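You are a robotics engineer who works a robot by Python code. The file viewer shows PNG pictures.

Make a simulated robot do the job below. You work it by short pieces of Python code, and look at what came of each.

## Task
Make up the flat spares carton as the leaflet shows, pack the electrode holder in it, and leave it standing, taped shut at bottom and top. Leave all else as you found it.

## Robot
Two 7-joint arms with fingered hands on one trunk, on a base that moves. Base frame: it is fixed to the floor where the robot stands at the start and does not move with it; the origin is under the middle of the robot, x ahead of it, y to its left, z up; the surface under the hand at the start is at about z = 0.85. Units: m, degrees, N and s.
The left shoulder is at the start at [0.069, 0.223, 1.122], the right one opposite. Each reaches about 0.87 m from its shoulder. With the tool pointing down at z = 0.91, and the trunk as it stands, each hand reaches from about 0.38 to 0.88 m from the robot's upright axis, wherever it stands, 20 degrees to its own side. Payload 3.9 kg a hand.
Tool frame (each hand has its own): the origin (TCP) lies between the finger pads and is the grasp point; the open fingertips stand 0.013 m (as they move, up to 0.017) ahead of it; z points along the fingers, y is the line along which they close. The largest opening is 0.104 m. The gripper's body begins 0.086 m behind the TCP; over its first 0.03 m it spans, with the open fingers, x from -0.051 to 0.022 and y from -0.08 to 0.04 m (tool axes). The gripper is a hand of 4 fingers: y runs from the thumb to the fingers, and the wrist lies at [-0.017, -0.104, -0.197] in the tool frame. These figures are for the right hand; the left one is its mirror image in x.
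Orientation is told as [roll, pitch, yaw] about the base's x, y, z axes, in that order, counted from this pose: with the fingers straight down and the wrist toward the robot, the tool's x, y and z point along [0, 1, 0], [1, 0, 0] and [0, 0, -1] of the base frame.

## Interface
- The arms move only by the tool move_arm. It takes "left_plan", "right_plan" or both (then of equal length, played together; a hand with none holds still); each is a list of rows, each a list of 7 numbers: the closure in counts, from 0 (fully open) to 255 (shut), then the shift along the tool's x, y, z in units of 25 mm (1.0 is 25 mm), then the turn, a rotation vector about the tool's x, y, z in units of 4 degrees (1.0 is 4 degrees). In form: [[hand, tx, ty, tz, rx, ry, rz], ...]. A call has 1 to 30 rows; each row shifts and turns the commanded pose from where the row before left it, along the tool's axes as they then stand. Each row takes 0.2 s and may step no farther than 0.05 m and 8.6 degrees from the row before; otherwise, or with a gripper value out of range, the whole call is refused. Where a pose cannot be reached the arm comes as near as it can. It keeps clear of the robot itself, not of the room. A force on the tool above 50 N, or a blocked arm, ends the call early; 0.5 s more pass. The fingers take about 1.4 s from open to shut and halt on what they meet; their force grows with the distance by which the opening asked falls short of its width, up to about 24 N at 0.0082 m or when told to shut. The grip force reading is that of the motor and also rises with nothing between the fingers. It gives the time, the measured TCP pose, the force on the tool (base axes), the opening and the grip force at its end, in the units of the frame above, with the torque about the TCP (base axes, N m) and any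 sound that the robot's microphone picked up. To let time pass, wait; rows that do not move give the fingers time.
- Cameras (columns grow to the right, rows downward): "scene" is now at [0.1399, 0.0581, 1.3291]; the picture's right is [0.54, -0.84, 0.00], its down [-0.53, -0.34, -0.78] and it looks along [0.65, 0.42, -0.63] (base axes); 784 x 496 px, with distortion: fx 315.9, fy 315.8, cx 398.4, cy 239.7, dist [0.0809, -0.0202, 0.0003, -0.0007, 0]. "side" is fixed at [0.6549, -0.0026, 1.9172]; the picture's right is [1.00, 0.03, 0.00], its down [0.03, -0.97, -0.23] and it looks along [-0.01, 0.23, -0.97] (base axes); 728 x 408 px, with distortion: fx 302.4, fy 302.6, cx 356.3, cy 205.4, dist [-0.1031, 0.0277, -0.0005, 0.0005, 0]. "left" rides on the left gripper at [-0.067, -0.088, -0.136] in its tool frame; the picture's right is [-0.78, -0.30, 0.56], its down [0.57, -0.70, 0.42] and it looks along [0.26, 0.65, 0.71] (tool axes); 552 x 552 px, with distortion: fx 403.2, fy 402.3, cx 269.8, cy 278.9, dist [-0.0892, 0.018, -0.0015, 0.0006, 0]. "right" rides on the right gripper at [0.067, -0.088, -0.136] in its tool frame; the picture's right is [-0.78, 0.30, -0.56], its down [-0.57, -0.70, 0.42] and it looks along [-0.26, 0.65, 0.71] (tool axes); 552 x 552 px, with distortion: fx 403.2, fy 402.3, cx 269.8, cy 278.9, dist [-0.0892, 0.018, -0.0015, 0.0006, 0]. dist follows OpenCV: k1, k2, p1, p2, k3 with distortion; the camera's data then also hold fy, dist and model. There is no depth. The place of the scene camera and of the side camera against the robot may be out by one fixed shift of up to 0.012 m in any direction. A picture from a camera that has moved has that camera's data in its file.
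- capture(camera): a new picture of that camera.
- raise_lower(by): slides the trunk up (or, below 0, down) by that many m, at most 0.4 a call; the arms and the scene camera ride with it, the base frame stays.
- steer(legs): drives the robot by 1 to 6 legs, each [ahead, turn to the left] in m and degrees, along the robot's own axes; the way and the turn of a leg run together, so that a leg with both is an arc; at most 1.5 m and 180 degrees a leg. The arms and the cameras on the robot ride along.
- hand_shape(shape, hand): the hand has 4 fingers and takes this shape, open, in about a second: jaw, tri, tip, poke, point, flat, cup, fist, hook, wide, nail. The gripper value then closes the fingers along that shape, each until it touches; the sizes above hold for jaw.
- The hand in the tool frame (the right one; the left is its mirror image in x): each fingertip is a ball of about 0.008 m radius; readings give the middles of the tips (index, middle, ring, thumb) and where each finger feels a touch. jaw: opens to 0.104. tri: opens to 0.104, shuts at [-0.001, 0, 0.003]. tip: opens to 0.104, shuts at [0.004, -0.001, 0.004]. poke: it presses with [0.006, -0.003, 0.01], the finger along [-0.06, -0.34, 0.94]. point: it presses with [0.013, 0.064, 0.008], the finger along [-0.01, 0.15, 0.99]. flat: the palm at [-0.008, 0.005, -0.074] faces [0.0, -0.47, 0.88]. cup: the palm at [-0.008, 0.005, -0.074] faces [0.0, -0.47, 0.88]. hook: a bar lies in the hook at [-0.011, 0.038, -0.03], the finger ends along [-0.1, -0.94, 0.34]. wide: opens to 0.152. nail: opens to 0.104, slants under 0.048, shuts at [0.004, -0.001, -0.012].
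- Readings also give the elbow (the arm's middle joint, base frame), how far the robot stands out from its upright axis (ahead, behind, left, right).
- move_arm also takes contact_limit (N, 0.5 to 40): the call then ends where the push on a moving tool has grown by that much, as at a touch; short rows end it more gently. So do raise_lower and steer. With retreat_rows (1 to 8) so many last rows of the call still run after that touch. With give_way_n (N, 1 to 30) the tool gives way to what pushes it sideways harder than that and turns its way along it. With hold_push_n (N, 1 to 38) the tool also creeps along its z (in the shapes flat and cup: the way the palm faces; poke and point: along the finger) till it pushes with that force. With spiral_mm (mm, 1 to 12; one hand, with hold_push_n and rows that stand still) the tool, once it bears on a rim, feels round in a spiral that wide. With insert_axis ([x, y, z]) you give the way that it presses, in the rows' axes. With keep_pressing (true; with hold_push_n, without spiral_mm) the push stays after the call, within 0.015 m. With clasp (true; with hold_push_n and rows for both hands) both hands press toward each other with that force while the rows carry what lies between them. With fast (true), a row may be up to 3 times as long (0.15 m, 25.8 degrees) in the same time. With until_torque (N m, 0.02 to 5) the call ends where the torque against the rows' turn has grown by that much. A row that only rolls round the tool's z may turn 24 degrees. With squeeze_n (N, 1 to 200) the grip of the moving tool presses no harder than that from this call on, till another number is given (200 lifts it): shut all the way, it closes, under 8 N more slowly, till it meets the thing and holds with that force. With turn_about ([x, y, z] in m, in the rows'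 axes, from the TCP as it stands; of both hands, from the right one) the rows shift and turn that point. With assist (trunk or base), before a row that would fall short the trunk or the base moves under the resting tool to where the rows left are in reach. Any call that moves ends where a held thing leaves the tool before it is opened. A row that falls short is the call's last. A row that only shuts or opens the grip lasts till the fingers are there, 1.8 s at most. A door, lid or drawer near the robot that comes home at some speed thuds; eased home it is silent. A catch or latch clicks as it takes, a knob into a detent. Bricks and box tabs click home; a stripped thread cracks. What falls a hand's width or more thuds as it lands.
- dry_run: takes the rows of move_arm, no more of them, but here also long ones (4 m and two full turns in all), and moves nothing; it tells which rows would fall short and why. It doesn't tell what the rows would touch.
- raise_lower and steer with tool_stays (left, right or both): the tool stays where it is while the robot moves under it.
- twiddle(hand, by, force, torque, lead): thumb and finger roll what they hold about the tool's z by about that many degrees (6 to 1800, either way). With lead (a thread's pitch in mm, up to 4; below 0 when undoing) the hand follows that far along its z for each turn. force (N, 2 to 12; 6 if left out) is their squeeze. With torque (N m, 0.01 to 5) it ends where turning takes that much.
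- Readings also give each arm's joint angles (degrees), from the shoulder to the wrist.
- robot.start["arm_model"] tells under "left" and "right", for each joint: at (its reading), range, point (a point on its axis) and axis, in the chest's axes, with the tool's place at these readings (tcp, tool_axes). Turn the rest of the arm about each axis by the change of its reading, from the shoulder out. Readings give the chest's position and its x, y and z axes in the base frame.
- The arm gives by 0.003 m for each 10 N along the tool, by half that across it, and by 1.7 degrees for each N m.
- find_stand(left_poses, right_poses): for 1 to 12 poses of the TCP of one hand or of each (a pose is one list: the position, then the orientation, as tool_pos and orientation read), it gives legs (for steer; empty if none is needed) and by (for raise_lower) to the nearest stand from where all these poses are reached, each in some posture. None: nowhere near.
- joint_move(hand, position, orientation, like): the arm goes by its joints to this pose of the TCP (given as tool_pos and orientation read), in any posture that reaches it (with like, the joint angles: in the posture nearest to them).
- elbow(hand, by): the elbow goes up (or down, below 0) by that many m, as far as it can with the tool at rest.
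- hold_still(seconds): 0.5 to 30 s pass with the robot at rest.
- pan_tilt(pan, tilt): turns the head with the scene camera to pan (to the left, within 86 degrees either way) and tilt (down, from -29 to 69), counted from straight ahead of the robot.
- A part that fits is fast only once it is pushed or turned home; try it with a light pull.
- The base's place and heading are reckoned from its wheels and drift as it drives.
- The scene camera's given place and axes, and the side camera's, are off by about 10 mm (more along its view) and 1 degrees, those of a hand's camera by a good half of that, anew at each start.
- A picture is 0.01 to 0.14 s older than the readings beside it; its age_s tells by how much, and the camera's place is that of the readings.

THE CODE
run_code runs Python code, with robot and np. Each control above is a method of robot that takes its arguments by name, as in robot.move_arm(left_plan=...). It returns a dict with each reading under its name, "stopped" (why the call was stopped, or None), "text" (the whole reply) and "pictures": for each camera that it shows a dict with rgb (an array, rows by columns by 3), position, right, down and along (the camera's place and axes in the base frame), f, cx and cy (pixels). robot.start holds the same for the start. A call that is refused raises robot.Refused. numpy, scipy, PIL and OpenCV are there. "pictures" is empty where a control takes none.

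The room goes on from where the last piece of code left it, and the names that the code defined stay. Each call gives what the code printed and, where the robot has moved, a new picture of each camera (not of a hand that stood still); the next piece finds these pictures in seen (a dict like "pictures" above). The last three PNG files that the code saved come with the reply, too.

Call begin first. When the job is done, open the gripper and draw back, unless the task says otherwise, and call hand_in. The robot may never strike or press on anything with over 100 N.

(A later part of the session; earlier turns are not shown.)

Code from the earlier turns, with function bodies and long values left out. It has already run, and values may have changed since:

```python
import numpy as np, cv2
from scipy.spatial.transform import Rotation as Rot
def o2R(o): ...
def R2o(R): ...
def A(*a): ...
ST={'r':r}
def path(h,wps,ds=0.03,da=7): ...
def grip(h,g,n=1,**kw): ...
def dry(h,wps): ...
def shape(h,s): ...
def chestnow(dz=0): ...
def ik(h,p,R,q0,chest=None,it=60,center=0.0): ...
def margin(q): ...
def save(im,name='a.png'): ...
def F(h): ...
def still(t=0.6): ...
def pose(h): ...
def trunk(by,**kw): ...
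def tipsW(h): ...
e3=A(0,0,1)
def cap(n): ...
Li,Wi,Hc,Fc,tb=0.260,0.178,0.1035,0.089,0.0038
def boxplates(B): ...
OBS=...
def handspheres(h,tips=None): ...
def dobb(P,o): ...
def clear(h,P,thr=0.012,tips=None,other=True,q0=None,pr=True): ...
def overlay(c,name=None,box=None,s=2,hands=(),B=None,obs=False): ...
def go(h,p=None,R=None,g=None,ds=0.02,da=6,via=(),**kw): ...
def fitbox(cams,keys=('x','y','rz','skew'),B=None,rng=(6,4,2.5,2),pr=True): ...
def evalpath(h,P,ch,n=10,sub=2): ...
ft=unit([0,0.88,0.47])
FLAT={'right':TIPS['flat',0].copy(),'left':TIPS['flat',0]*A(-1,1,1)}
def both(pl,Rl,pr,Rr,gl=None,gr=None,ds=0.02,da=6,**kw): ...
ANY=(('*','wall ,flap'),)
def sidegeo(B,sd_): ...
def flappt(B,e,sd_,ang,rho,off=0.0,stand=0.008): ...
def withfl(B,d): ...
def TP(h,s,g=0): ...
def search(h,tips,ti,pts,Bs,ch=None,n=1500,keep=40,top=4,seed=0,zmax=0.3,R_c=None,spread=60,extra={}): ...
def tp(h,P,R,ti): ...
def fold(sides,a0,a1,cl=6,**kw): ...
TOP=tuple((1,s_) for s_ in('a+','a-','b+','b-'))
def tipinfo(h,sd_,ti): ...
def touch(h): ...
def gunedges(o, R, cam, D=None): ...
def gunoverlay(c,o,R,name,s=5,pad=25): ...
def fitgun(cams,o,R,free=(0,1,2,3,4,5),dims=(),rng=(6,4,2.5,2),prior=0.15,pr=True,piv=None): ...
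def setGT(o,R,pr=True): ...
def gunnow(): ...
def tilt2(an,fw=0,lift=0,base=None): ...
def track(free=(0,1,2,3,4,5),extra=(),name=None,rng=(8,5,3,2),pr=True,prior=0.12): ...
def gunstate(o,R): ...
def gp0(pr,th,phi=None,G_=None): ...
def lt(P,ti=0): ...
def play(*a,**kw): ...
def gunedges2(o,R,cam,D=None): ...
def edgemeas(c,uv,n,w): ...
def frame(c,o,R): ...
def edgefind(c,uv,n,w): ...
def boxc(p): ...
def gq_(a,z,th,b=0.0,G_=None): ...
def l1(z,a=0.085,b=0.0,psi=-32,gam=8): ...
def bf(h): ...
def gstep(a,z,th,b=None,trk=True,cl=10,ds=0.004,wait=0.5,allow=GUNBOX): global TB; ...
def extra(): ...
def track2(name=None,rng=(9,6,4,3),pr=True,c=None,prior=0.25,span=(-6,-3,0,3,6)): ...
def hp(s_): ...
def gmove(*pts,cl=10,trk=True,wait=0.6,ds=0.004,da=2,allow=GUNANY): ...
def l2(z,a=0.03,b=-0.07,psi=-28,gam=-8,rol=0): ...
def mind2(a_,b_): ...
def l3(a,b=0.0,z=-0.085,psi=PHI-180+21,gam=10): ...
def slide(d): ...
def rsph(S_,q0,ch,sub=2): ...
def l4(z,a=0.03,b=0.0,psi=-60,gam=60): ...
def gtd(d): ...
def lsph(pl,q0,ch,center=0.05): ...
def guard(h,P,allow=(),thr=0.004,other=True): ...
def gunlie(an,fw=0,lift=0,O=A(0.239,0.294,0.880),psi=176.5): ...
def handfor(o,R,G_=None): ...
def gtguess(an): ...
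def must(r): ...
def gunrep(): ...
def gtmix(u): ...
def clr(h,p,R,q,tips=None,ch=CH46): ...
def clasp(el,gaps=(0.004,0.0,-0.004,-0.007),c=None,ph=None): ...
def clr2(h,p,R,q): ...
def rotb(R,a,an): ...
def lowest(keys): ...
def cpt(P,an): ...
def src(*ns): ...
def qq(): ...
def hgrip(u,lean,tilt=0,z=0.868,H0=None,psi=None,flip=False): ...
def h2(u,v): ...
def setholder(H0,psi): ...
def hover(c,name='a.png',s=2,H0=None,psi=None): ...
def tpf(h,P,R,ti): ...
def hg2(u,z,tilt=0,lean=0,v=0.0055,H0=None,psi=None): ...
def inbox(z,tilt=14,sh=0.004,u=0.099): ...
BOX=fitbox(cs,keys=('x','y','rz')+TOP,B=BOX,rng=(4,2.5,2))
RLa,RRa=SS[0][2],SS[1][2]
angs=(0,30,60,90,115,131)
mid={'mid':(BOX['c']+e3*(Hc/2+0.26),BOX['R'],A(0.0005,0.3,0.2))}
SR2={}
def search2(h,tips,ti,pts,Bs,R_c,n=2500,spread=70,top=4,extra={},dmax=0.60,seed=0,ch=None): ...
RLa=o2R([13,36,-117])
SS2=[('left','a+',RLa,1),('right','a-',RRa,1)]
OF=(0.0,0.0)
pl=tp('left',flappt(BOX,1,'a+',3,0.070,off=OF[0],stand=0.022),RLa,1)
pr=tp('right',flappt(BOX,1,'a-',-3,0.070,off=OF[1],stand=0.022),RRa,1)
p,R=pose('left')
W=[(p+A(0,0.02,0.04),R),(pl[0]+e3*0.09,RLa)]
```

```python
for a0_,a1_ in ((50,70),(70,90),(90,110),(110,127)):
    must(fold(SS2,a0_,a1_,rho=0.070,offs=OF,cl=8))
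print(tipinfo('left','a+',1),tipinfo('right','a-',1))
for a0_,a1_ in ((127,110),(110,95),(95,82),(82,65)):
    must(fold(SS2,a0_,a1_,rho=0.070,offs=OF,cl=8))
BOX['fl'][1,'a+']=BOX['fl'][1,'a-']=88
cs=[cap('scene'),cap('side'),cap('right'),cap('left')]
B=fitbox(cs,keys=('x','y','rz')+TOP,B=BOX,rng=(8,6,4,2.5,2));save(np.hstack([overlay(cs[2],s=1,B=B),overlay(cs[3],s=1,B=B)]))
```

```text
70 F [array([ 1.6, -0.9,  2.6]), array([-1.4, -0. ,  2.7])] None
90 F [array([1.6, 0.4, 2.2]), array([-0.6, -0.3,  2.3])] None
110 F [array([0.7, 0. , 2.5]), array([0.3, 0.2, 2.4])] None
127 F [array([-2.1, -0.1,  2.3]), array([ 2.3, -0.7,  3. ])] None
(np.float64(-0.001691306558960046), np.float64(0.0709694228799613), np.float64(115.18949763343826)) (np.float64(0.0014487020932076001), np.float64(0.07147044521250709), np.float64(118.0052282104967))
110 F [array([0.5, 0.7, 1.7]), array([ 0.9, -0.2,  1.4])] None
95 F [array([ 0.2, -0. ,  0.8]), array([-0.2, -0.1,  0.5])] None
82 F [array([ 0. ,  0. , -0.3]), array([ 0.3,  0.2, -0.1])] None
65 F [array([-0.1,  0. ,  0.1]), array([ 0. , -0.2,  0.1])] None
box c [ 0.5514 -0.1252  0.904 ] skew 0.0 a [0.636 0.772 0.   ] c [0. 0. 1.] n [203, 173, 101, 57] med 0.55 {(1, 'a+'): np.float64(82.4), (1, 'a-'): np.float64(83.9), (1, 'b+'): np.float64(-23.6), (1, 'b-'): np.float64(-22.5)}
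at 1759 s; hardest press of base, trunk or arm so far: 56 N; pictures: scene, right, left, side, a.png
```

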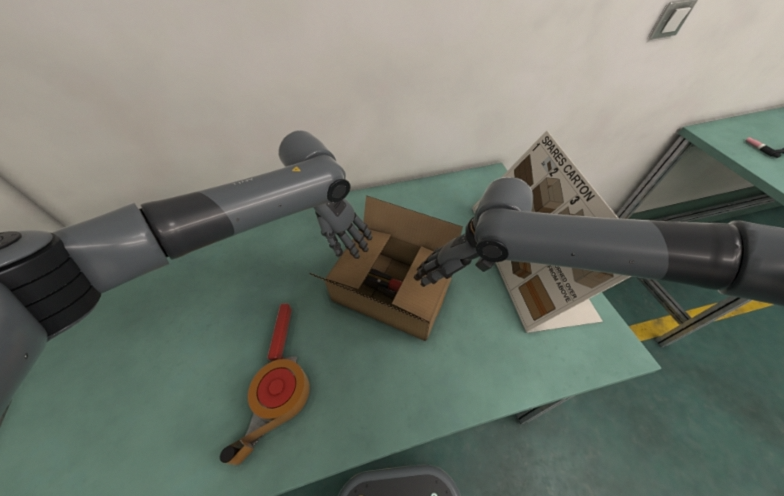

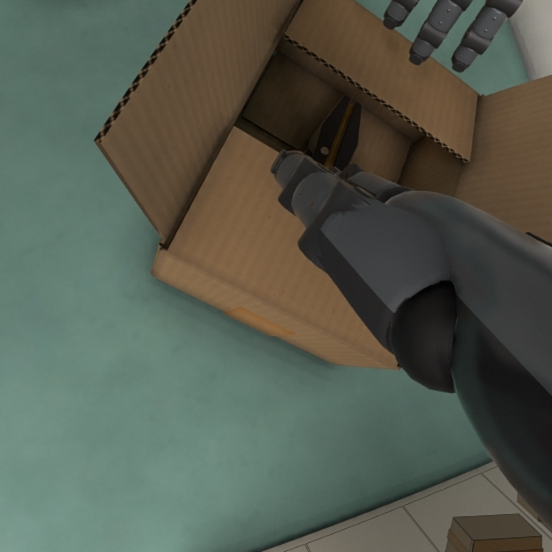

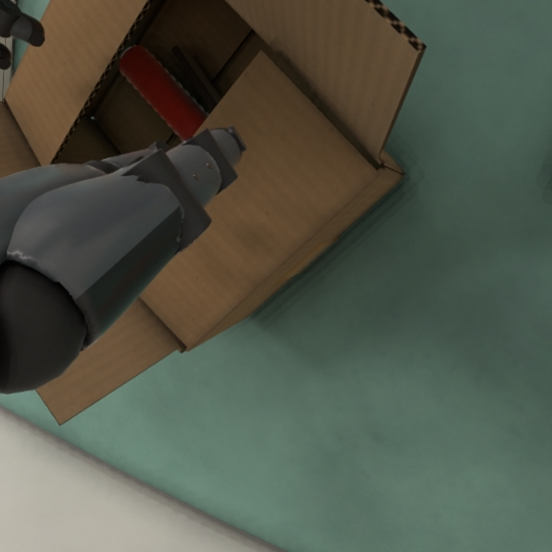

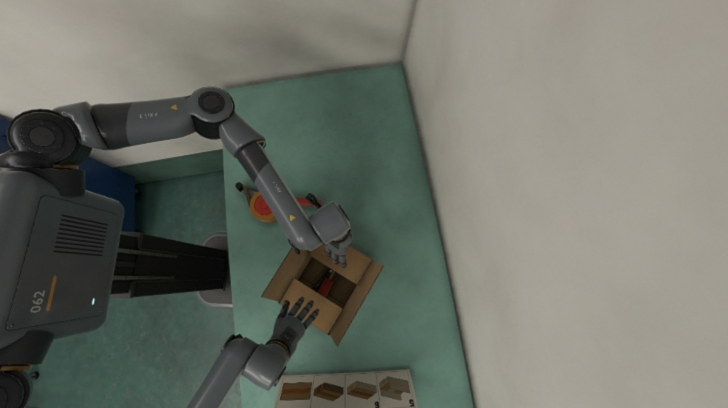

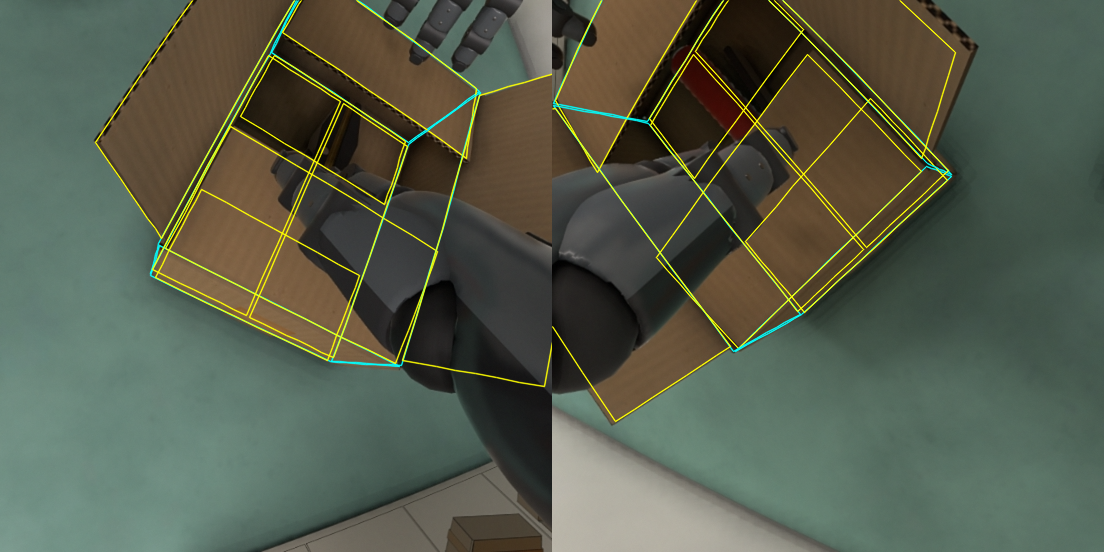

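```python
BOX=B
for a0_,a1_ in ((65,110),(110,135),(135,60)):
    must(fold(SS2,a0_,a1_,rho=0.070,offs=OF,cl=9))
BOX['fl'][1,'a+']=BOX['fl'][1,'a-']=89
must(both(pose('left')[0]+e3*0.11,None,pose('right')[0]+e3*0.11,None,allow=ANY,cl=5));still(0.5)
cs=[cap('scene'),cap('side'),cap('right'),cap('left')]
BOX=fitbox(cs,keys=('x','y','rz')+TOP,B=BOX,rng=(6,4,2.5,2));print(qq())
```

```text
110 F [array([-0.4, -0.8,  1.5]), array([-0.1,  0.5,  1.8])] None
135 F [array([-1.6,  0. ,  2.9]), array([ 1.8, -0.1,  3.5])] None
60 F [array([-0.3, -0.4, -0.1]), array([-0.2,  0.2, -0. ])] None
box c [ 0.5499 -0.1246  0.904 ] skew 0.0 a [0.636 0.771 0.   ] c [0. 0. 1.] n [236, 184, 139, 111] med 0.55 {(1, 'a+'): np.float64(94.3), (1, 'a-'): np.float64(93.6), (1, 'b+'): np.float64(-23.8), (1, 'b-'): np.float64(-23.8)}
[[66, 44, -62, 90, 74, -81, -68], [54, 73, -61, 126, 82, -70, 11]]
at 1776 s; hardest press of base, trunk or arm so far: 56 N; pictures: scene, right, left, side
```

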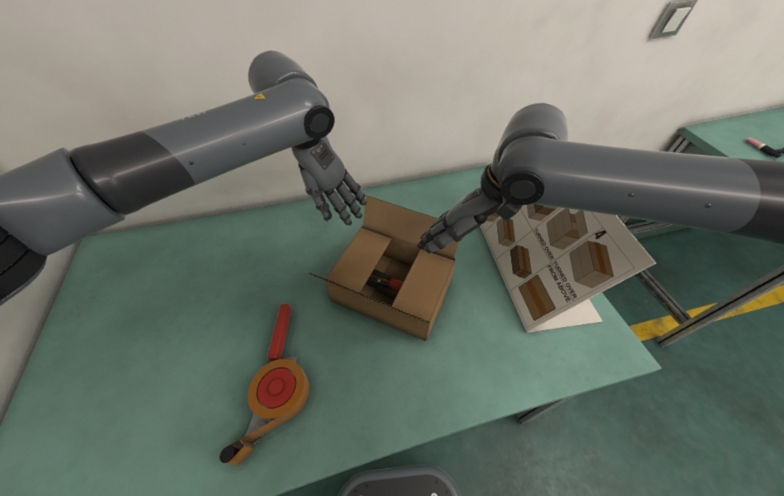

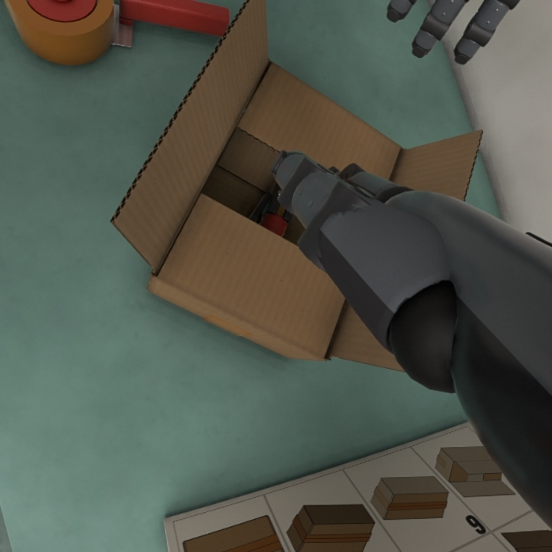

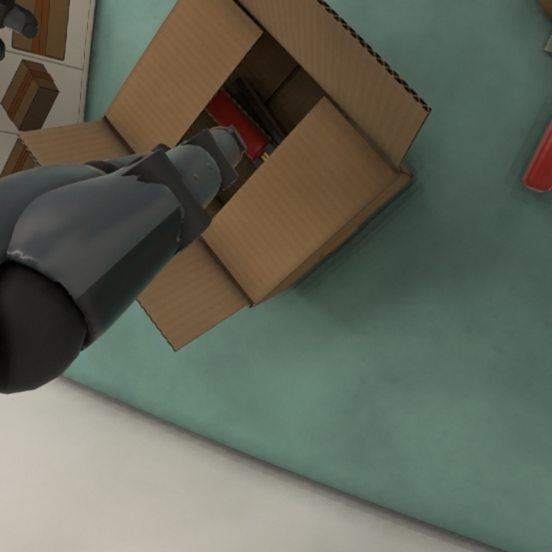

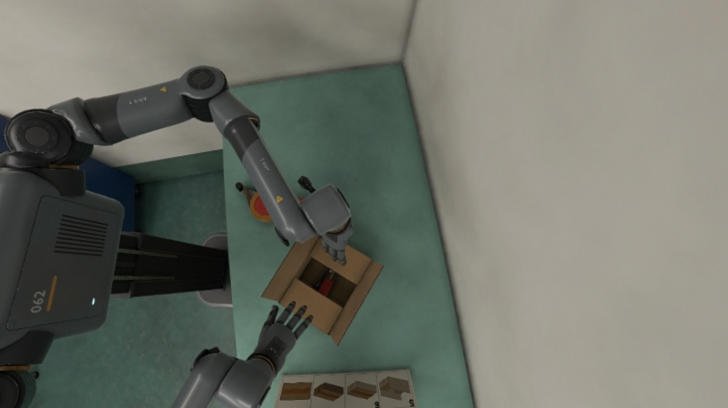

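```python
angs=(-24,0,25,50,72,91)
Bs=[withfl(BOX,{(1,'b+'):x,(1,'b-'):x}) for x in angs]
mid={'mid':(BOX['c']+e3*(Hc/2+0.26),BOX['R'],A(0.3,0.0005,0.2))}
for s_,ti in (('flat',0),('flat',1),('poke',0)):
    print('left',s_,ti);SR2['L',s_,ti]=search2('left',TP('left',s_),ti,[flappt(BOX,1,'b+',x,0.070) for x in angs],Bs,o2R([20,10,-70]),extra=mid,top=3,spread=80)
for s_,ti in (('flat',0),('flat',1),('flat',2),('poke',0)):
    print('right',s_,ti);SR2['R',s_,ti]=search2('right',TP('right',s_),ti,[flappt(BOX,1,'b-',x,0.072) for x in angs],Bs,o2R([20,0,60]),extra=mid,top=3,spread=80,dmax=0.615)
```

```text
left flat 0
   0.0015 flap+1 b+/tip [  1. -16.   9.] f [ 0.96  0.16 -0.21] (30, [-21, 17, -56, 109, -59, -64, 77], [0, 8, -57, 84, -50, -64, 84], 0.24, 0.29)
   0.0014 flap+1 b+/tip [ 2. -8. -5.] f [ 0.94 -0.07 -0.34] (35, [-13, 32, -58, 121, -36, -64, 65], [2, 18, -57, 97, -30, -60, 66], 0.31, 0.31)
   0.001 flap+1 b+/tip [17. -9. -8.] f [ 0.95 -0.01 -0.3 ] (33, [-20, 20, -54, 116, -50, -66, 49], [0, 11, -55, 92, -42, -66, 56], 0.26, 0.3)
left flat 1
   0.0068 flap+1 b+/finger [ -1. -10. -23.] f [ 0.87 -0.39 -0.32] (28, [-13, 44, -56, 126, -23, -46, 54], [4, 30, -58, 103, -16, -44, 53], 0.37, 0.31)
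   0.0062 flap+1 b+/tip [  3.  -4. -28.] f [ 0.82 -0.41 -0.41] (25, [-7, 47, -58, 130, -14, -56, 46], [8, 32, -59, 107, -7, -53, 44], 0.37, 0.33)
   0.0056 flap+1 b+/finger [  3.  -4. -31.] f [ 0.8  -0.44 -0.41] (25, [-7, 49, -57, 130, -12, -53, 43], [9, 33, -59, 107, -5, -51, 41], 0.38, 0.33)
left poke 0
   0.0085 flap+1 b+/finger [  63.  -16. -131.] f [-0.28 -0.96  0.04] (48, [7, 43, -43, 88, -44, 51, 7], [25, 26, -50, 55, -39, 56, 0], 0.36, 0.49)
   0.0084 flap+1 b+/finger [  54.  -12. -133.] f [-0.35 -0.93 -0.09] (51, [15, 48, -49, 90, -50, 49, 18], [31, 29, -55, 57, -46, 55, 11], 0.37, 0.51)
   0.0078 mid/wrist [  46.   -8. -145.] f [-0.56 -0.8  -0.21] (43, [29, 49, -58, 84, -54, 59, 24], [43, 27, -64, 46, -48, 66, 14], 0.35, 0.56)
right flat 0
   -0.0092 flap+1 b-/finger [-38.   9. 103.] f [ 0.11  0.85 -0.51] (66, [54, 40, -68, 43, -52, 43, 44], [45, 48, -71, 69, -65, 27, 59], 0.4, 0.54)
   -0.0101 mid/wrist [-40.   5.  98.] f [ 0.19  0.88 -0.43] (69, [50, 43, -69, 48, -45, 36, 42], [41, 49, -71, 71, -56, 20, 54], 0.41, 0.52)
   -0.0135 flap+1 b-/tip [-30.  11.  96.] f [ 0.15  0.81 -0.57] (67, [51, 37, -52, 43, -79, 50, 66], [44, 46, -64, 69, -86, 35, 85], 0.39, 0.54)
right flat 1
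   -0.0084 flap+1 b-/finger [-84.  43. 128.] f [-0.01  0.77 -0.64] (61, [42, 33, -41, 41, -54, 53, -40], [25, 38, -44, 67, -58, 38, -35], 0.39, 0.52)
   -0.0136 flap+1 b-/palm [95. 40. 27.] f [ 0.41  0.74 -0.53] (43, [32, 26, -12, 61, 101, -79, 40], [13, 25, -17, 85, 97, -69, 43], 0.35, 0.5)
   -0.0142 flap+1 b-/finger [-38.   7. 106.] f [ 0.05  0.88 -0.47] (65, [50, 40, -63, 41, -51, 48, 36], [38, 47, -65, 67, -60, 32, 47], 0.41, 0.53)
right flat 2
   -0.0184 flap+1 b-/thumb [-27.   4. 101.] f [ 0.04  0.88 -0.47] (65, [49, 41, -65, 43, -54, 50, 50], [38, 48, -67, 67, -63, 34, 61], 0.41, 0.52)
   -0.0188 flap+1 b-/palm [-38.   7. 106.] f [ 0.05  0.88 -0.47] (65, [46, 40, -61, 44, -52, 46, 35], [34, 47, -64, 68, -61, 30, 45], 0.41, 0.51)
   -0.0191 mid/camera [-15.  10. 100.] f [-0.01  0.8  -0.6 ] (64, [53, 39, -61, 41, -73, 60, 70], [45, 47, -68, 68, -79, 46, 86], 0.4, 0.54)
right poke 0
   -0.0203 mid/wrist [ 33.  38. -19.] f [ 0.52  0.09 -0.85] (53, [55, 32, -57, 38, -86, 55, -139], [49, 40, -71, 64, -91, 42, -117], 0.36, 0.55)
   -0.0261 mid/camera [ -1. -16.  66.] f [ 0.41  0.89 -0.21] (58, [46, 29, -45, 40, -66, 49, 94], [34, 36, -55, 65, -68, 32, 104], 0.37, 0.53)
   -0.0263 mid/camera [ -3. -22.  66.] f [ 0.42  0.9  -0.1 ] (59, [59, 41, -94, 53, 4, 34, 64], [45, 45, -83, 74, -7, 16, 60], 0.39, 0.52)
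at 1776 s; hardest press of base, trunk or arm so far: 56 N; pictures: none, as the robot has not moved
```

```python
mid2={'mid':(BOX['c']+e3*(Hc/2+0.26)+BOX['R'][:,0]*0.1+BOX['R'][:,1]*0.06,BOX['R'],A(0.16,0.0005,0.2))}
for zc in (1.37,1.31):
  ch=(A(0,0,zc),np.eye(3))
  for s_,ti in (('flat',0),('flat',1),('poke',0)):
    print(zc,'right',s_,ti);SR2['R',s_,ti,zc]=search2('right',TP('right',s_),ti,[flappt(BOX,1,'b-',x,0.074,off=-0.01) for x in angs],Bs,o2R([10,0,70]),extra=mid2,top=3,spread=80,dmax=0.615,n=4000,ch=ch)
```

```text
1.37 right flat 0
   -0.0037 flap+1 b-/finger [-27.  11.  40.] f [ 0.74  0.34 -0.58] (25, [43, 52, -61, 105, 30, -64, 16], [34, 49, -69, 115, 13, -70, 30], 0.42, 0.41)
   -0.0037 flap+1 b-/finger [-2. 12. 77.] f [ 0.19  0.74 -0.65] (47, [61, 40, -62, 41, -78, 67, 105], [55, 51, -71, 71, -81, 52, 124], 0.4, 0.56)
   -0.0037 flap+1 b-/finger [-29.  13.  37.] f [ 0.74  0.28 -0.61] (26, [47, 52, -65, 104, 31, -68, 20], [40, 49, -74, 115, 16, -75, 34], 0.41, 0.42)
1.37 right flat 1
   -0.0005 flap+1 b-/finger [ 7. -2. 75.] f [ 0.18  0.88 -0.43] (57, [52, 42, -55, 42, -65, 69, 98], [41, 53, -63, 72, -66, 51, 109], 0.42, 0.54)
   -0.0005 flap+1 b-/finger [12. -6. 70.] f [ 0.23  0.9  -0.36] (59, [49, 42, -53, 42, -61, 69, 101], [37, 52, -61, 71, -61, 50, 109], 0.42, 0.53)
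   -0.001 flap+1 b-/finger [ 7. -6. 74.] f [ 0.2   0.91 -0.37] (59, [49, 42, -52, 42, -63, 67, 95], [36, 52, -59, 71, -63, 49, 105], 0.42, 0.53)
1.37 right poke 0
   0.0068 flap+1 b-/finger [ 32. -13.  26.] f [ 0.75  0.64 -0.19] (46, [32, 29, -23, 76, 77, -50, -9], [16, 30, -31, 96, 63, -40, 3], 0.35, 0.5)
   0.0064 flap+1 b-/finger [26.  4. 35.] f [ 0.58  0.65 -0.49] (54, [49, 30, -36, 63, 79, -63, -6], [33, 35, -44, 89, 67, -54, 12], 0.36, 0.56)
   0.0061 flap+1 b-/finger [27. -7. 30.] f [ 0.69  0.65 -0.31] (48, [38, 31, -29, 73, 75, -54, -6], [22, 33, -36, 95, 61, -45, 8], 0.36, 0.52)
1.31 right flat 0
   -0.0036 flap+1 b-/tip [-0. 13. 77.] f [ 0.17  0.73 -0.66] (44, [61, 44, -51, 69, 88, -76, -48], [51, 53, -58, 98, 82, -65, -29], 0.41, 0.57)
   -0.0037 flap+1 b-/finger [-27.  11.  40.] f [ 0.74  0.34 -0.58] (19, [49, 57, -61, 110, 38, -68, 17], [43, 55, -71, 123, 22, -74, 33], 0.43, 0.41)
   -0.0037 flap+1 b-/finger [-2. 12. 77.] f [ 0.19  0.74 -0.65] (43, [59, 45, -50, 71, 87, -75, -47], [49, 54, -57, 100, 80, -64, -28], 0.41, 0.56)
1.31 right flat 1
   0.0003 flap+1 b-/finger [11. -5. 73.] f [ 0.18  0.9  -0.39] (55, [54, 47, -57, 47, -59, 72, 105], [45, 59, -65, 78, -58, 52, 113], 0.43, 0.54)
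   0.0001 flap+1 b-/finger [13. -6. 74.] f [ 0.16  0.92 -0.36] (53, [55, 45, -57, 43, -57, 75, 102], [44, 57, -65, 75, -55, 55, 111], 0.43, 0.55)
   -0.0 flap+1 b-/finger [10.  2. 77.] f [ 0.12  0.86 -0.49] (51, [61, 46, -62, 44, -62, 76, 105], [53, 58, -70, 76, -61, 57, 117], 0.42, 0.56)
1.31 right poke 0
   0.0068 flap+1 b-/finger [ 32. -13.  26.] f [ 0.75  0.64 -0.19] (41, [53, 52, -68, 66, -37, 31, 140], [52, 60, -86, 95, -5, 4, 112], 0.43, 0.5)
   0.0064 flap+1 b-/finger [26.  4. 35.] f [ 0.58  0.65 -0.49] (47, [51, 35, -37, 70, 81, -66, 1], [38, 42, -44, 97, 70, -57, 18], 0.38, 0.56)
   0.0061 flap+1 b-/finger [27. -7. 30.] f [ 0.69  0.65 -0.31] (41, [40, 36, -29, 81, 76, -58, 1], [25, 39, -36, 103, 61, -49, 16], 0.38, 0.52)
at 1776 s; hardest press of base, trunk or arm so far: 56 N; pictures: none, as the robot has not moved
```

```python
def search3(h,tips,ti,pts,Bs,R_c,q0,n=4000,spread=70,top=4,extra={},seed=0,ch=None,thr=0.002,keep=60):
    ch=ch or chestnow();rs=np.array([Rot.from_rotvec(v).as_matrix()@R_c for v in np.random.RandomState(seed).normal(size=(n,3))*np.radians(spread)/2])
    nm,S,r_=handspheres(h,tips);nm=np.array(nm);dd=np.linalg.norm(S-tips[ti],axis=1);con=dd<0.001;near=dd<0.036
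    need=np.where(con,-9,np.where(near,-0.002,np.where((nm=='finger')|(nm=='tip')|(nm=='thumb'),0.003,0.012)))
    sh=ch[0]+A(0.069,0.223 if h=='left' else -0.223,0);wi=list(nm).index('wrist')
    Q=np.einsum('nij,kj->nki',rs,S-tips[ti]);M=np.full(n,9.)
    for p,B in zip(pts,Bs):
        d=np.linalg.norm(p+Q[:,wi]-sh,axis=1);M[(d>0.61)|(d<0.32)]=-1
        for k,o in {**OBS,**extra,**boxplates(B)}.items():
            if 'flap-1' not in k: M=np.minimum(M,(dobb((p+Q).reshape(-1,3),o).reshape(n,-1)-r_-need).min(1))
    out=[];idx=np.where(M>thr)[0];print(h,len(idx))
    for i in idx[np.argsort(-M[idx])][:keep]:
        R=rs[i];q=np.array(q0,float);mm=99;qs=[]
        for j,p in enumerate((pts[0],pts[len(pts)//2],pts[-1])):
            q,e,_=ik(h,p-R@tips[ti],R,q,ch,it=40 if j==0 else 24,center=0.2);mm=min(mm,margin(q)-e*1e4);qs.append(np.round(q).astype(int).tolist())
        out.append((mm,M[i],R,qs))
    out.sort(key=lambda x:-x[0])
    for mm,m,R,qs in out[:top]: print('  ',int(mm),round(m,4),np.round(R2o(R)),'z',np.round(R[:,2],2),qs[0],qs[-1])
    return out
ch=(A(0,0,1.38),np.eye(3))
oL=search3('left',TP('left','poke'),0,[flappt(BOX,1,'b+',x,0.070) for x in angs],Bs,o2R([30,0,-80]),[40,45,-55,95,60,-60,-30],extra=mid,ch=ch,top=5)
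oR=search3('right',TP('right','poke'),0,[flappt(BOX,1,'b-',x,0.072,off=-0.003) for x in angs],Bs,o2R([25,0,35]),[45,30,-33,68,77,-60,-7],extra=mid2,ch=ch,spread=35,top=5)
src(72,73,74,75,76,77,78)
```

```text
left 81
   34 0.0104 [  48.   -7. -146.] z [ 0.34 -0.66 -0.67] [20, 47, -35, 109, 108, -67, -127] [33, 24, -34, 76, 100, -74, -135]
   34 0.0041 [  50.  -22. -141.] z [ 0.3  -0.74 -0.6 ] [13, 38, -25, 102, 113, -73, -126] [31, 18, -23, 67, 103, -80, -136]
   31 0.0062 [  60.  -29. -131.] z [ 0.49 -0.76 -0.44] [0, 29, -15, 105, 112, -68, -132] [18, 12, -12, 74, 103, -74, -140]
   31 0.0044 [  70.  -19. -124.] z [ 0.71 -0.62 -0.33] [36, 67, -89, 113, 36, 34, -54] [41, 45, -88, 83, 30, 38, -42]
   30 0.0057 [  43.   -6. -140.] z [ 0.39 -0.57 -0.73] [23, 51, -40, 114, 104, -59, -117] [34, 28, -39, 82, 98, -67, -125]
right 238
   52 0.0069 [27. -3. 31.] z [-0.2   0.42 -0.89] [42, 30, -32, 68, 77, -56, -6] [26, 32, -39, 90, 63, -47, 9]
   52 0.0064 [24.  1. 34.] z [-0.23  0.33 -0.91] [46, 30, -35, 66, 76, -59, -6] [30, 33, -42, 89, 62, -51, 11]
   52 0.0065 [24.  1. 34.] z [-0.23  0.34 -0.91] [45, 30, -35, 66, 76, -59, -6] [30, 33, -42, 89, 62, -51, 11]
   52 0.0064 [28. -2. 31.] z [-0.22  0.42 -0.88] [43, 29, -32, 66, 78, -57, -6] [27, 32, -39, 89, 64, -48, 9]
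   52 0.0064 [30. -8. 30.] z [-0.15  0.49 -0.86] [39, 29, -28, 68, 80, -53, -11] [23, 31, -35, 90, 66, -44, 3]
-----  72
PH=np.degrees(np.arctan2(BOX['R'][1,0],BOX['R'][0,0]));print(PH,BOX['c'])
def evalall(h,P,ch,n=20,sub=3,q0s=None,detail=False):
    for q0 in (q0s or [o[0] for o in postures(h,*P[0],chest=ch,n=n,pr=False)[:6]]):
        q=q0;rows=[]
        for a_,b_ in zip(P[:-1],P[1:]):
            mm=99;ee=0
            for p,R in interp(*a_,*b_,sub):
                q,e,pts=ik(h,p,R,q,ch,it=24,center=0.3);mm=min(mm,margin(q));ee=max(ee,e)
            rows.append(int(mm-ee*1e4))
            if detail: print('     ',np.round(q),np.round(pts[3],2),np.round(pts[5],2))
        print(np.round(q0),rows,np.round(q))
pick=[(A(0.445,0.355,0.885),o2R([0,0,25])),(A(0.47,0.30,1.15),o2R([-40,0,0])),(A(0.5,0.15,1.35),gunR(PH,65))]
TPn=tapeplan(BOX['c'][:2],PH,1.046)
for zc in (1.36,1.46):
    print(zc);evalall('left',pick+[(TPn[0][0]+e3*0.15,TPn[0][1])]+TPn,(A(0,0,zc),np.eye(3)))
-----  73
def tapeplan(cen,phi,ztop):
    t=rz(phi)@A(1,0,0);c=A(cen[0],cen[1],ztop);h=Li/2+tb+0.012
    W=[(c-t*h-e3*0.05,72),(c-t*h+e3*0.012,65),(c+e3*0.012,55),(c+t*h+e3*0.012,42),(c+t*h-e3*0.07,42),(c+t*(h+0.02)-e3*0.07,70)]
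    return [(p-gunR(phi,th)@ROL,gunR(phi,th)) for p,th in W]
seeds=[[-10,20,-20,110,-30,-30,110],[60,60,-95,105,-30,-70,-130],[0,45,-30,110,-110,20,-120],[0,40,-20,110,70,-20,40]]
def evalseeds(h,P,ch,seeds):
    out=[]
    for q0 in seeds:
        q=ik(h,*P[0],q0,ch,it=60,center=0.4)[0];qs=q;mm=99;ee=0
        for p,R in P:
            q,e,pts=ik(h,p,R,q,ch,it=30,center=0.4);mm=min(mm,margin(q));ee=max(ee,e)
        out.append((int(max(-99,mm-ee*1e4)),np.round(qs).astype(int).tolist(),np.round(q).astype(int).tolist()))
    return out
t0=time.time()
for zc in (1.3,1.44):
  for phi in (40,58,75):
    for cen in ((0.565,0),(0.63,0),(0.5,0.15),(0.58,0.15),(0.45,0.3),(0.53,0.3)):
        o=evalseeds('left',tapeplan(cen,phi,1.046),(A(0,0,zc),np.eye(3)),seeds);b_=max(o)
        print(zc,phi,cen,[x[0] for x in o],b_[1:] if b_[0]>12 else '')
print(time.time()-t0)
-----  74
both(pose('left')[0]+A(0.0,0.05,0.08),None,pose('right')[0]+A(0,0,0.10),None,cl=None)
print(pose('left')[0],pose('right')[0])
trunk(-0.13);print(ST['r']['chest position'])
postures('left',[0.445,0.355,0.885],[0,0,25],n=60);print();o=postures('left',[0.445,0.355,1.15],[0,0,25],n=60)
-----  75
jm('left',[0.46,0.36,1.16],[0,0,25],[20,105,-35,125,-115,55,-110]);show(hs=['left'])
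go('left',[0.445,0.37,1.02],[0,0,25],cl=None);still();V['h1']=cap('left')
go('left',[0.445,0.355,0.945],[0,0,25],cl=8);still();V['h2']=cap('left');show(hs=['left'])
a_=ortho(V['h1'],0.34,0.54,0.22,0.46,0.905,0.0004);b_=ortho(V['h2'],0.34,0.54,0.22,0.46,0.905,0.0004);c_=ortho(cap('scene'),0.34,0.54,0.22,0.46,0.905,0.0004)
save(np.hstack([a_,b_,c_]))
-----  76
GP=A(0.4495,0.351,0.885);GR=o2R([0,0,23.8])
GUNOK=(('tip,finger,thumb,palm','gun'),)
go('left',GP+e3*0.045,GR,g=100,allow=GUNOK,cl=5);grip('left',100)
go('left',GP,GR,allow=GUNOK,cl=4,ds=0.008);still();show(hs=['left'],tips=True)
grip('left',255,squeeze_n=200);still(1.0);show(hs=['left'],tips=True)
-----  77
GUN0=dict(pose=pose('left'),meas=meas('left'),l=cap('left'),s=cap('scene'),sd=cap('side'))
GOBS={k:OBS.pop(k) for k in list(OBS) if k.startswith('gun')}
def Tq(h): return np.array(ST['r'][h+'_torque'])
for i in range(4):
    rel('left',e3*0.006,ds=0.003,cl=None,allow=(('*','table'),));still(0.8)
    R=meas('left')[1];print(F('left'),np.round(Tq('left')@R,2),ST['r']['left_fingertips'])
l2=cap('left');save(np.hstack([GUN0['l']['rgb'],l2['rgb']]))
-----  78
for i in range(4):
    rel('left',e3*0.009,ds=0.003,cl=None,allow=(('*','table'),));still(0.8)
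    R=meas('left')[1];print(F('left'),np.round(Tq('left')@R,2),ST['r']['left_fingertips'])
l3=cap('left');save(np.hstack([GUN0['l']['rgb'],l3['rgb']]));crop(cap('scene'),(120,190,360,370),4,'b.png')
at 1776 s; hardest press of base, trunk or arm so far: 56 N; pictures: none, as the robot has not moved
```

```python
must(both(pose('left')[0]+A(-0.04,0.04,0.06),None,pose('right')[0]+A(0.02,-0.03,0.06),None,cl=None))
for h in ('left','right'):
    shape(h,'jaw');grip(h,255,squeeze_n=200);shape(h,'poke')
still(0.8);print([ST['r'][h+'_fingertips'] for h in ('left','right')])
trunk(1.38-chestnow()[0][2])
RLb=o2R([48,-7,-146]);RRb=o2R([27,-3,31]);SB2=[('left','b+',RLb,0),('right','b-',RRb,0)];OFB=(0.003,-0.003)
pl=tp('left',flappt(BOX,1,'b+',-24,0.070,off=0,stand=0.024),RLb,0)
pr=tp('right',flappt(BOX,1,'b-',-24,0.072,off=0,stand=0.024),RRb,0)
print(sidegeo(BOX,'b+')[1],sidegeo(BOX,'b-')[1])
nb=BOX['R'][:,1]
WL=[(pl[0]+e3*0.10+nb*0.025,RLb),(pl[0]+nb*0.02,RLb)];WR=[(pr[0]+e3*0.10-nb*0.015,RRb),(pr[0]-nb*0.012,RRb)]
for h,W in (('left',WL),('right',WR)): print(dry(h,W).split('\n')[0]);clear(h,path(h,W,.02,6))
```

```text
[[[-0.007, 0.0001, 0.0032], [0.0113, -0.003, -0.0467], [0.03, -0.0069, -0.0539], [-0.0066, -0.0042, -0.0401]], [[0.0068, -0.001, 0.0026], [-0.0107, -0.004, -0.0456], [-0.0297, -0.0077, -0.0539], [0.0069, -0.0028, -0.04]]]
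[0.488  0.8728 0.    ] [0.488  0.8728 0.    ]
every row is in reach
clear left n 18 margin 18 err 0.000 q [  13.   49.  -32.  114.  107.  -67. -128.] {}
every row is in reach
clear right n 19 margin 25 err 0.000 q [ 52.  32. -45.  55.  93. -50. -14.] {}
at 1795 s; hardest press of base, trunk or arm so far: 56 N; pictures: scene, right, left, side
```

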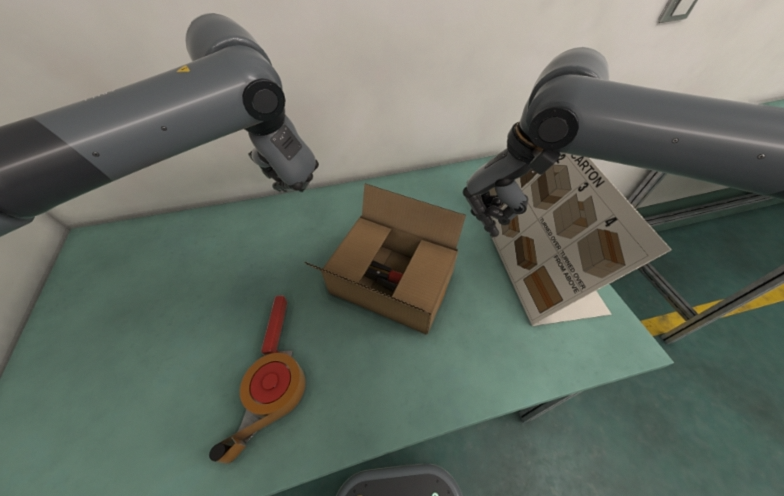

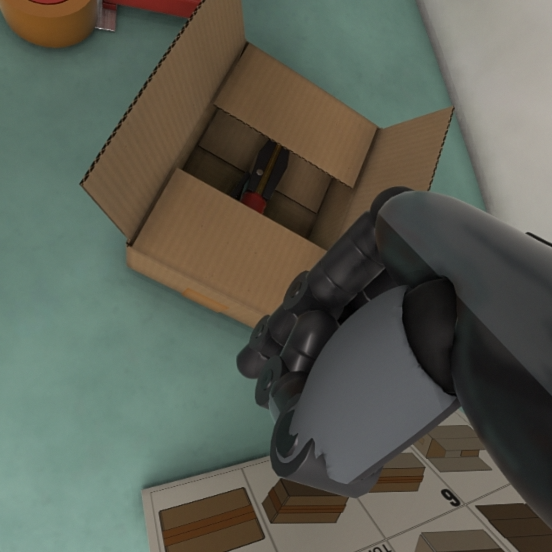

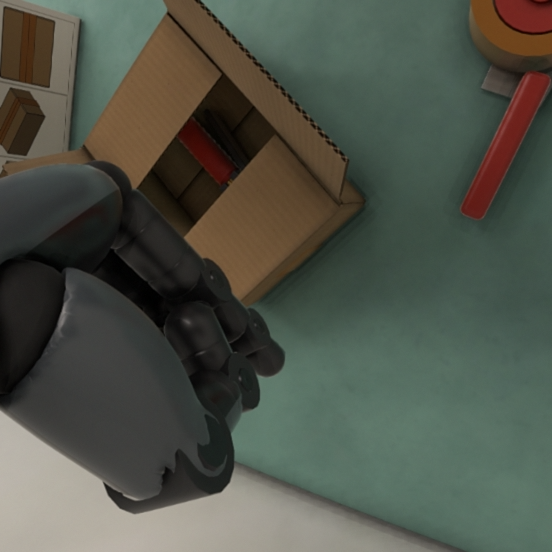

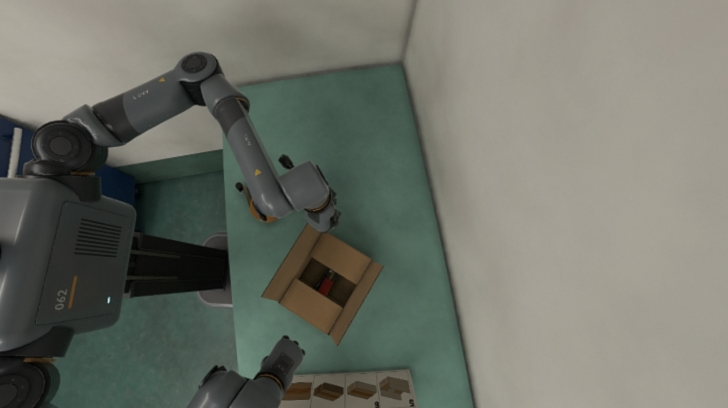

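```python
must(both(*WL[0],*WR[0],cl=None));must(both(*WL[1],*WR[1],cl=3,ds=.01));must(both(*pl,*pr,cl=3,ds=.005));still(0.5);print(qq())
for a0_,a1_ in ((-27,-12),(-12,5),(5,25),(25,45)):
    must(fold(SB2,a0_,a1_,rho=0.071,offs=OFB,cl=10))
print(tipinfo('left','b+',0),tipinfo('right','b-',0),touch('left'),touch('right'),qq())
cs=[cap('scene'),cap('side'),cap('right'),cap('left')]
B=fitbox(cs,keys=('x','y','rz',(1,'b+'),(1,'b-')),B=BOX,rng=(8,6,4,2.5,2))
```

```text
[[23, 53, -41, 111, 113, -61, -130], [53, 36, -51, 60, 97, -46, -10]]
-12 F [array([0.3, 1.4, 0.3]), array([-0.4, -1. ,  0.5])] None
5 F [array([ 0.1,  3. , -0.7]), array([-0.1, -2.6, -1.2])] None
25 F [array([ 1.3,  3.9, -0.1]), array([ 0.3, -4.7,  0.2])] None
!! right err 0.0052 0.2
45 F [array([0.3, 6.1, 0.3]), array([ 0.9, -5.1,  2.1])] None
(np.float64(0.003448639902292831), np.float64(0.07134782680525172), np.float64(34.22634763709195)) (np.float64(-0.0021762143460406194), np.float64(0.07331328796847097), np.float64(30.9579091237861)) ['left_touch: [[-0.0064, 0.0002, 0.0088], -, -, -]'] ['right_touch: [[0.0112, 0.0019, 0.0108], -, -, -]'] [[36, 40, -43, 91, 113, -66, -130], [45, 48, -58, 92, 80, -36, 17]]
box c [ 0.5502 -0.1254  0.904 ] skew 0.0 a [0.632 0.775 0.   ] c [0. 0. 1.] n [188, 121, 89, 33] med 0.58 {(1, 'b+'): np.float64(38.8), (1, 'b-'): np.float64(38.7)}
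at 1814 s; hardest press of base, trunk or arm so far: 56 N; pictures: scene, right, left, side
```

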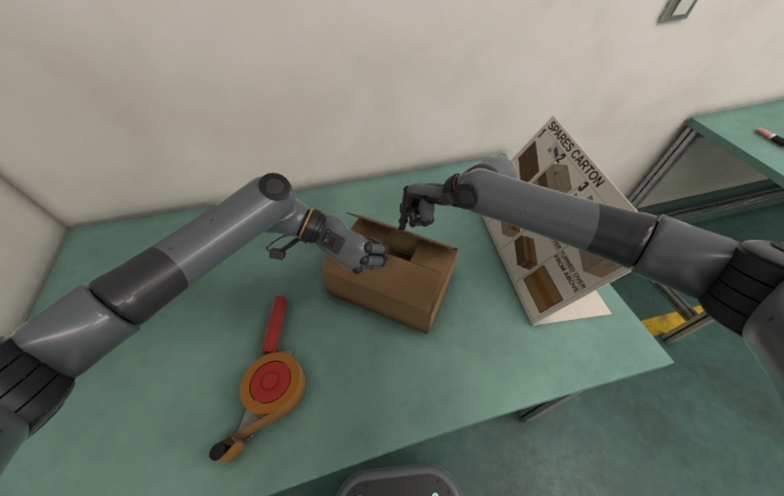

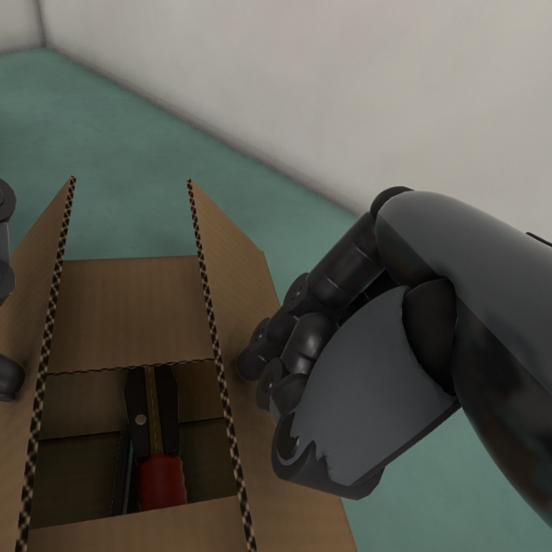

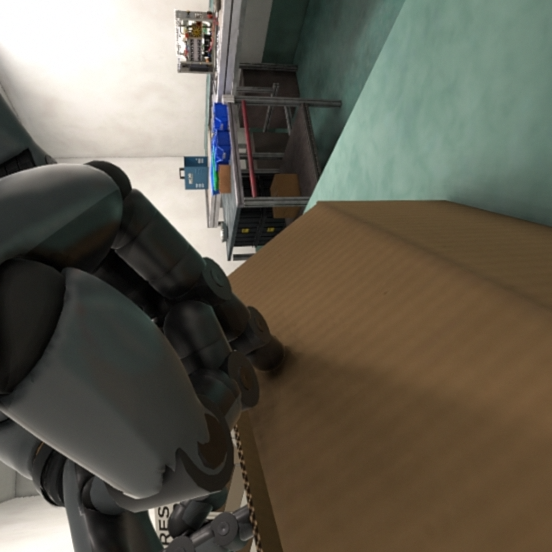

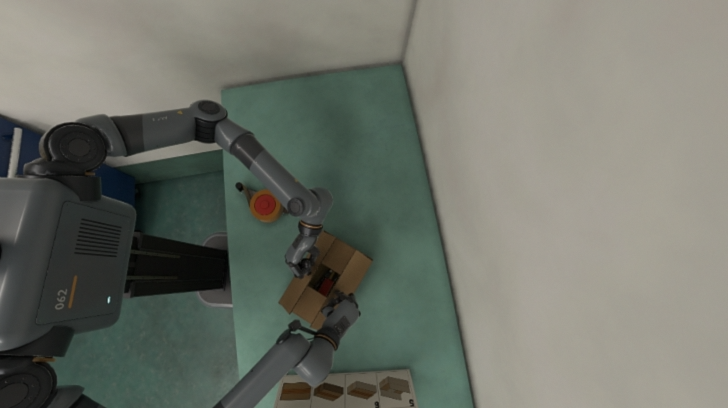

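```python
for a0_,a1_,rho in ((45,62,0.069),(62,78,0.067),(78,87,0.066),(87,92,0.066)):
    must(fold(SB2,a0_,a1_,rho=rho,offs=OFB,cl=12))
print(tipinfo('left','b+',0),tipinfo('right','b-',0))
for i in range(6):
    must(both(pose('left')[0]-e3*0.002,None,pose('right')[0]-e3*0.002,None,allow=ANY,cl=None));still(0.5)
    print([np.round(F(h)@BOX['R'],1) for h in('left','right')],np.round([tipsW('left')[0][2],tipsW('right')[0][2]],4))
    if max(F('left')[2],F('right')[2])>8: break
```

```text
!! right err 0.0055 0.1
62 F [array([0.3, 5.1, 3.1]), array([ 0.3, -3.9,  3.2])] None
!! right err 0.0057 0.2
78 F [array([-0.2,  3. ,  4.4]), array([ 1. , -2. ,  4.4])] None
!! right err 0.0064 0.2
87 F [array([0.6, 1.4, 4.2]), array([ 1.1, -0.5,  4.6])] None
92 F [array([0.6, 1.2, 4.2]), array([-1.8, -0.7,  4.2])] None
(np.float64(0.003254660896425614), np.float64(0.06754372178457681), np.float64(78.9223738971061)) (np.float64(-0.003768279581501544), np.float64(0.06544873214236183), np.float64(79.28759858833364))
[array([0.4, 1.3, 4. ]), array([-1.9, -0.1,  4.2])] [0.9651 0.9662]
[array([0.9, 0.3, 3.8]), array([-1.5,  1.5,  3.7])] [0.9644 0.9638]
[array([1. , 0.6, 3.8]), array([-1.6,  0.2,  5.2])] [0.9621 0.9624]
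!! left err 0.0051 0.5
!! right err 0.0060 0.2
[array([0.6, 0.7, 8. ]), array([-1.2,  1.2,  7. ])] [0.962  0.9623]
!! left err 0.0068 0.6
!! right err 0.0079 0.3
[array([ 1.6,  1.3, 11.4]), array([-1.5,  0.2,  9.4])] [0.9619 0.9622]
at 1827 s; hardest press of base, trunk or arm so far: 56 N; pictures: scene, right, left, side
```

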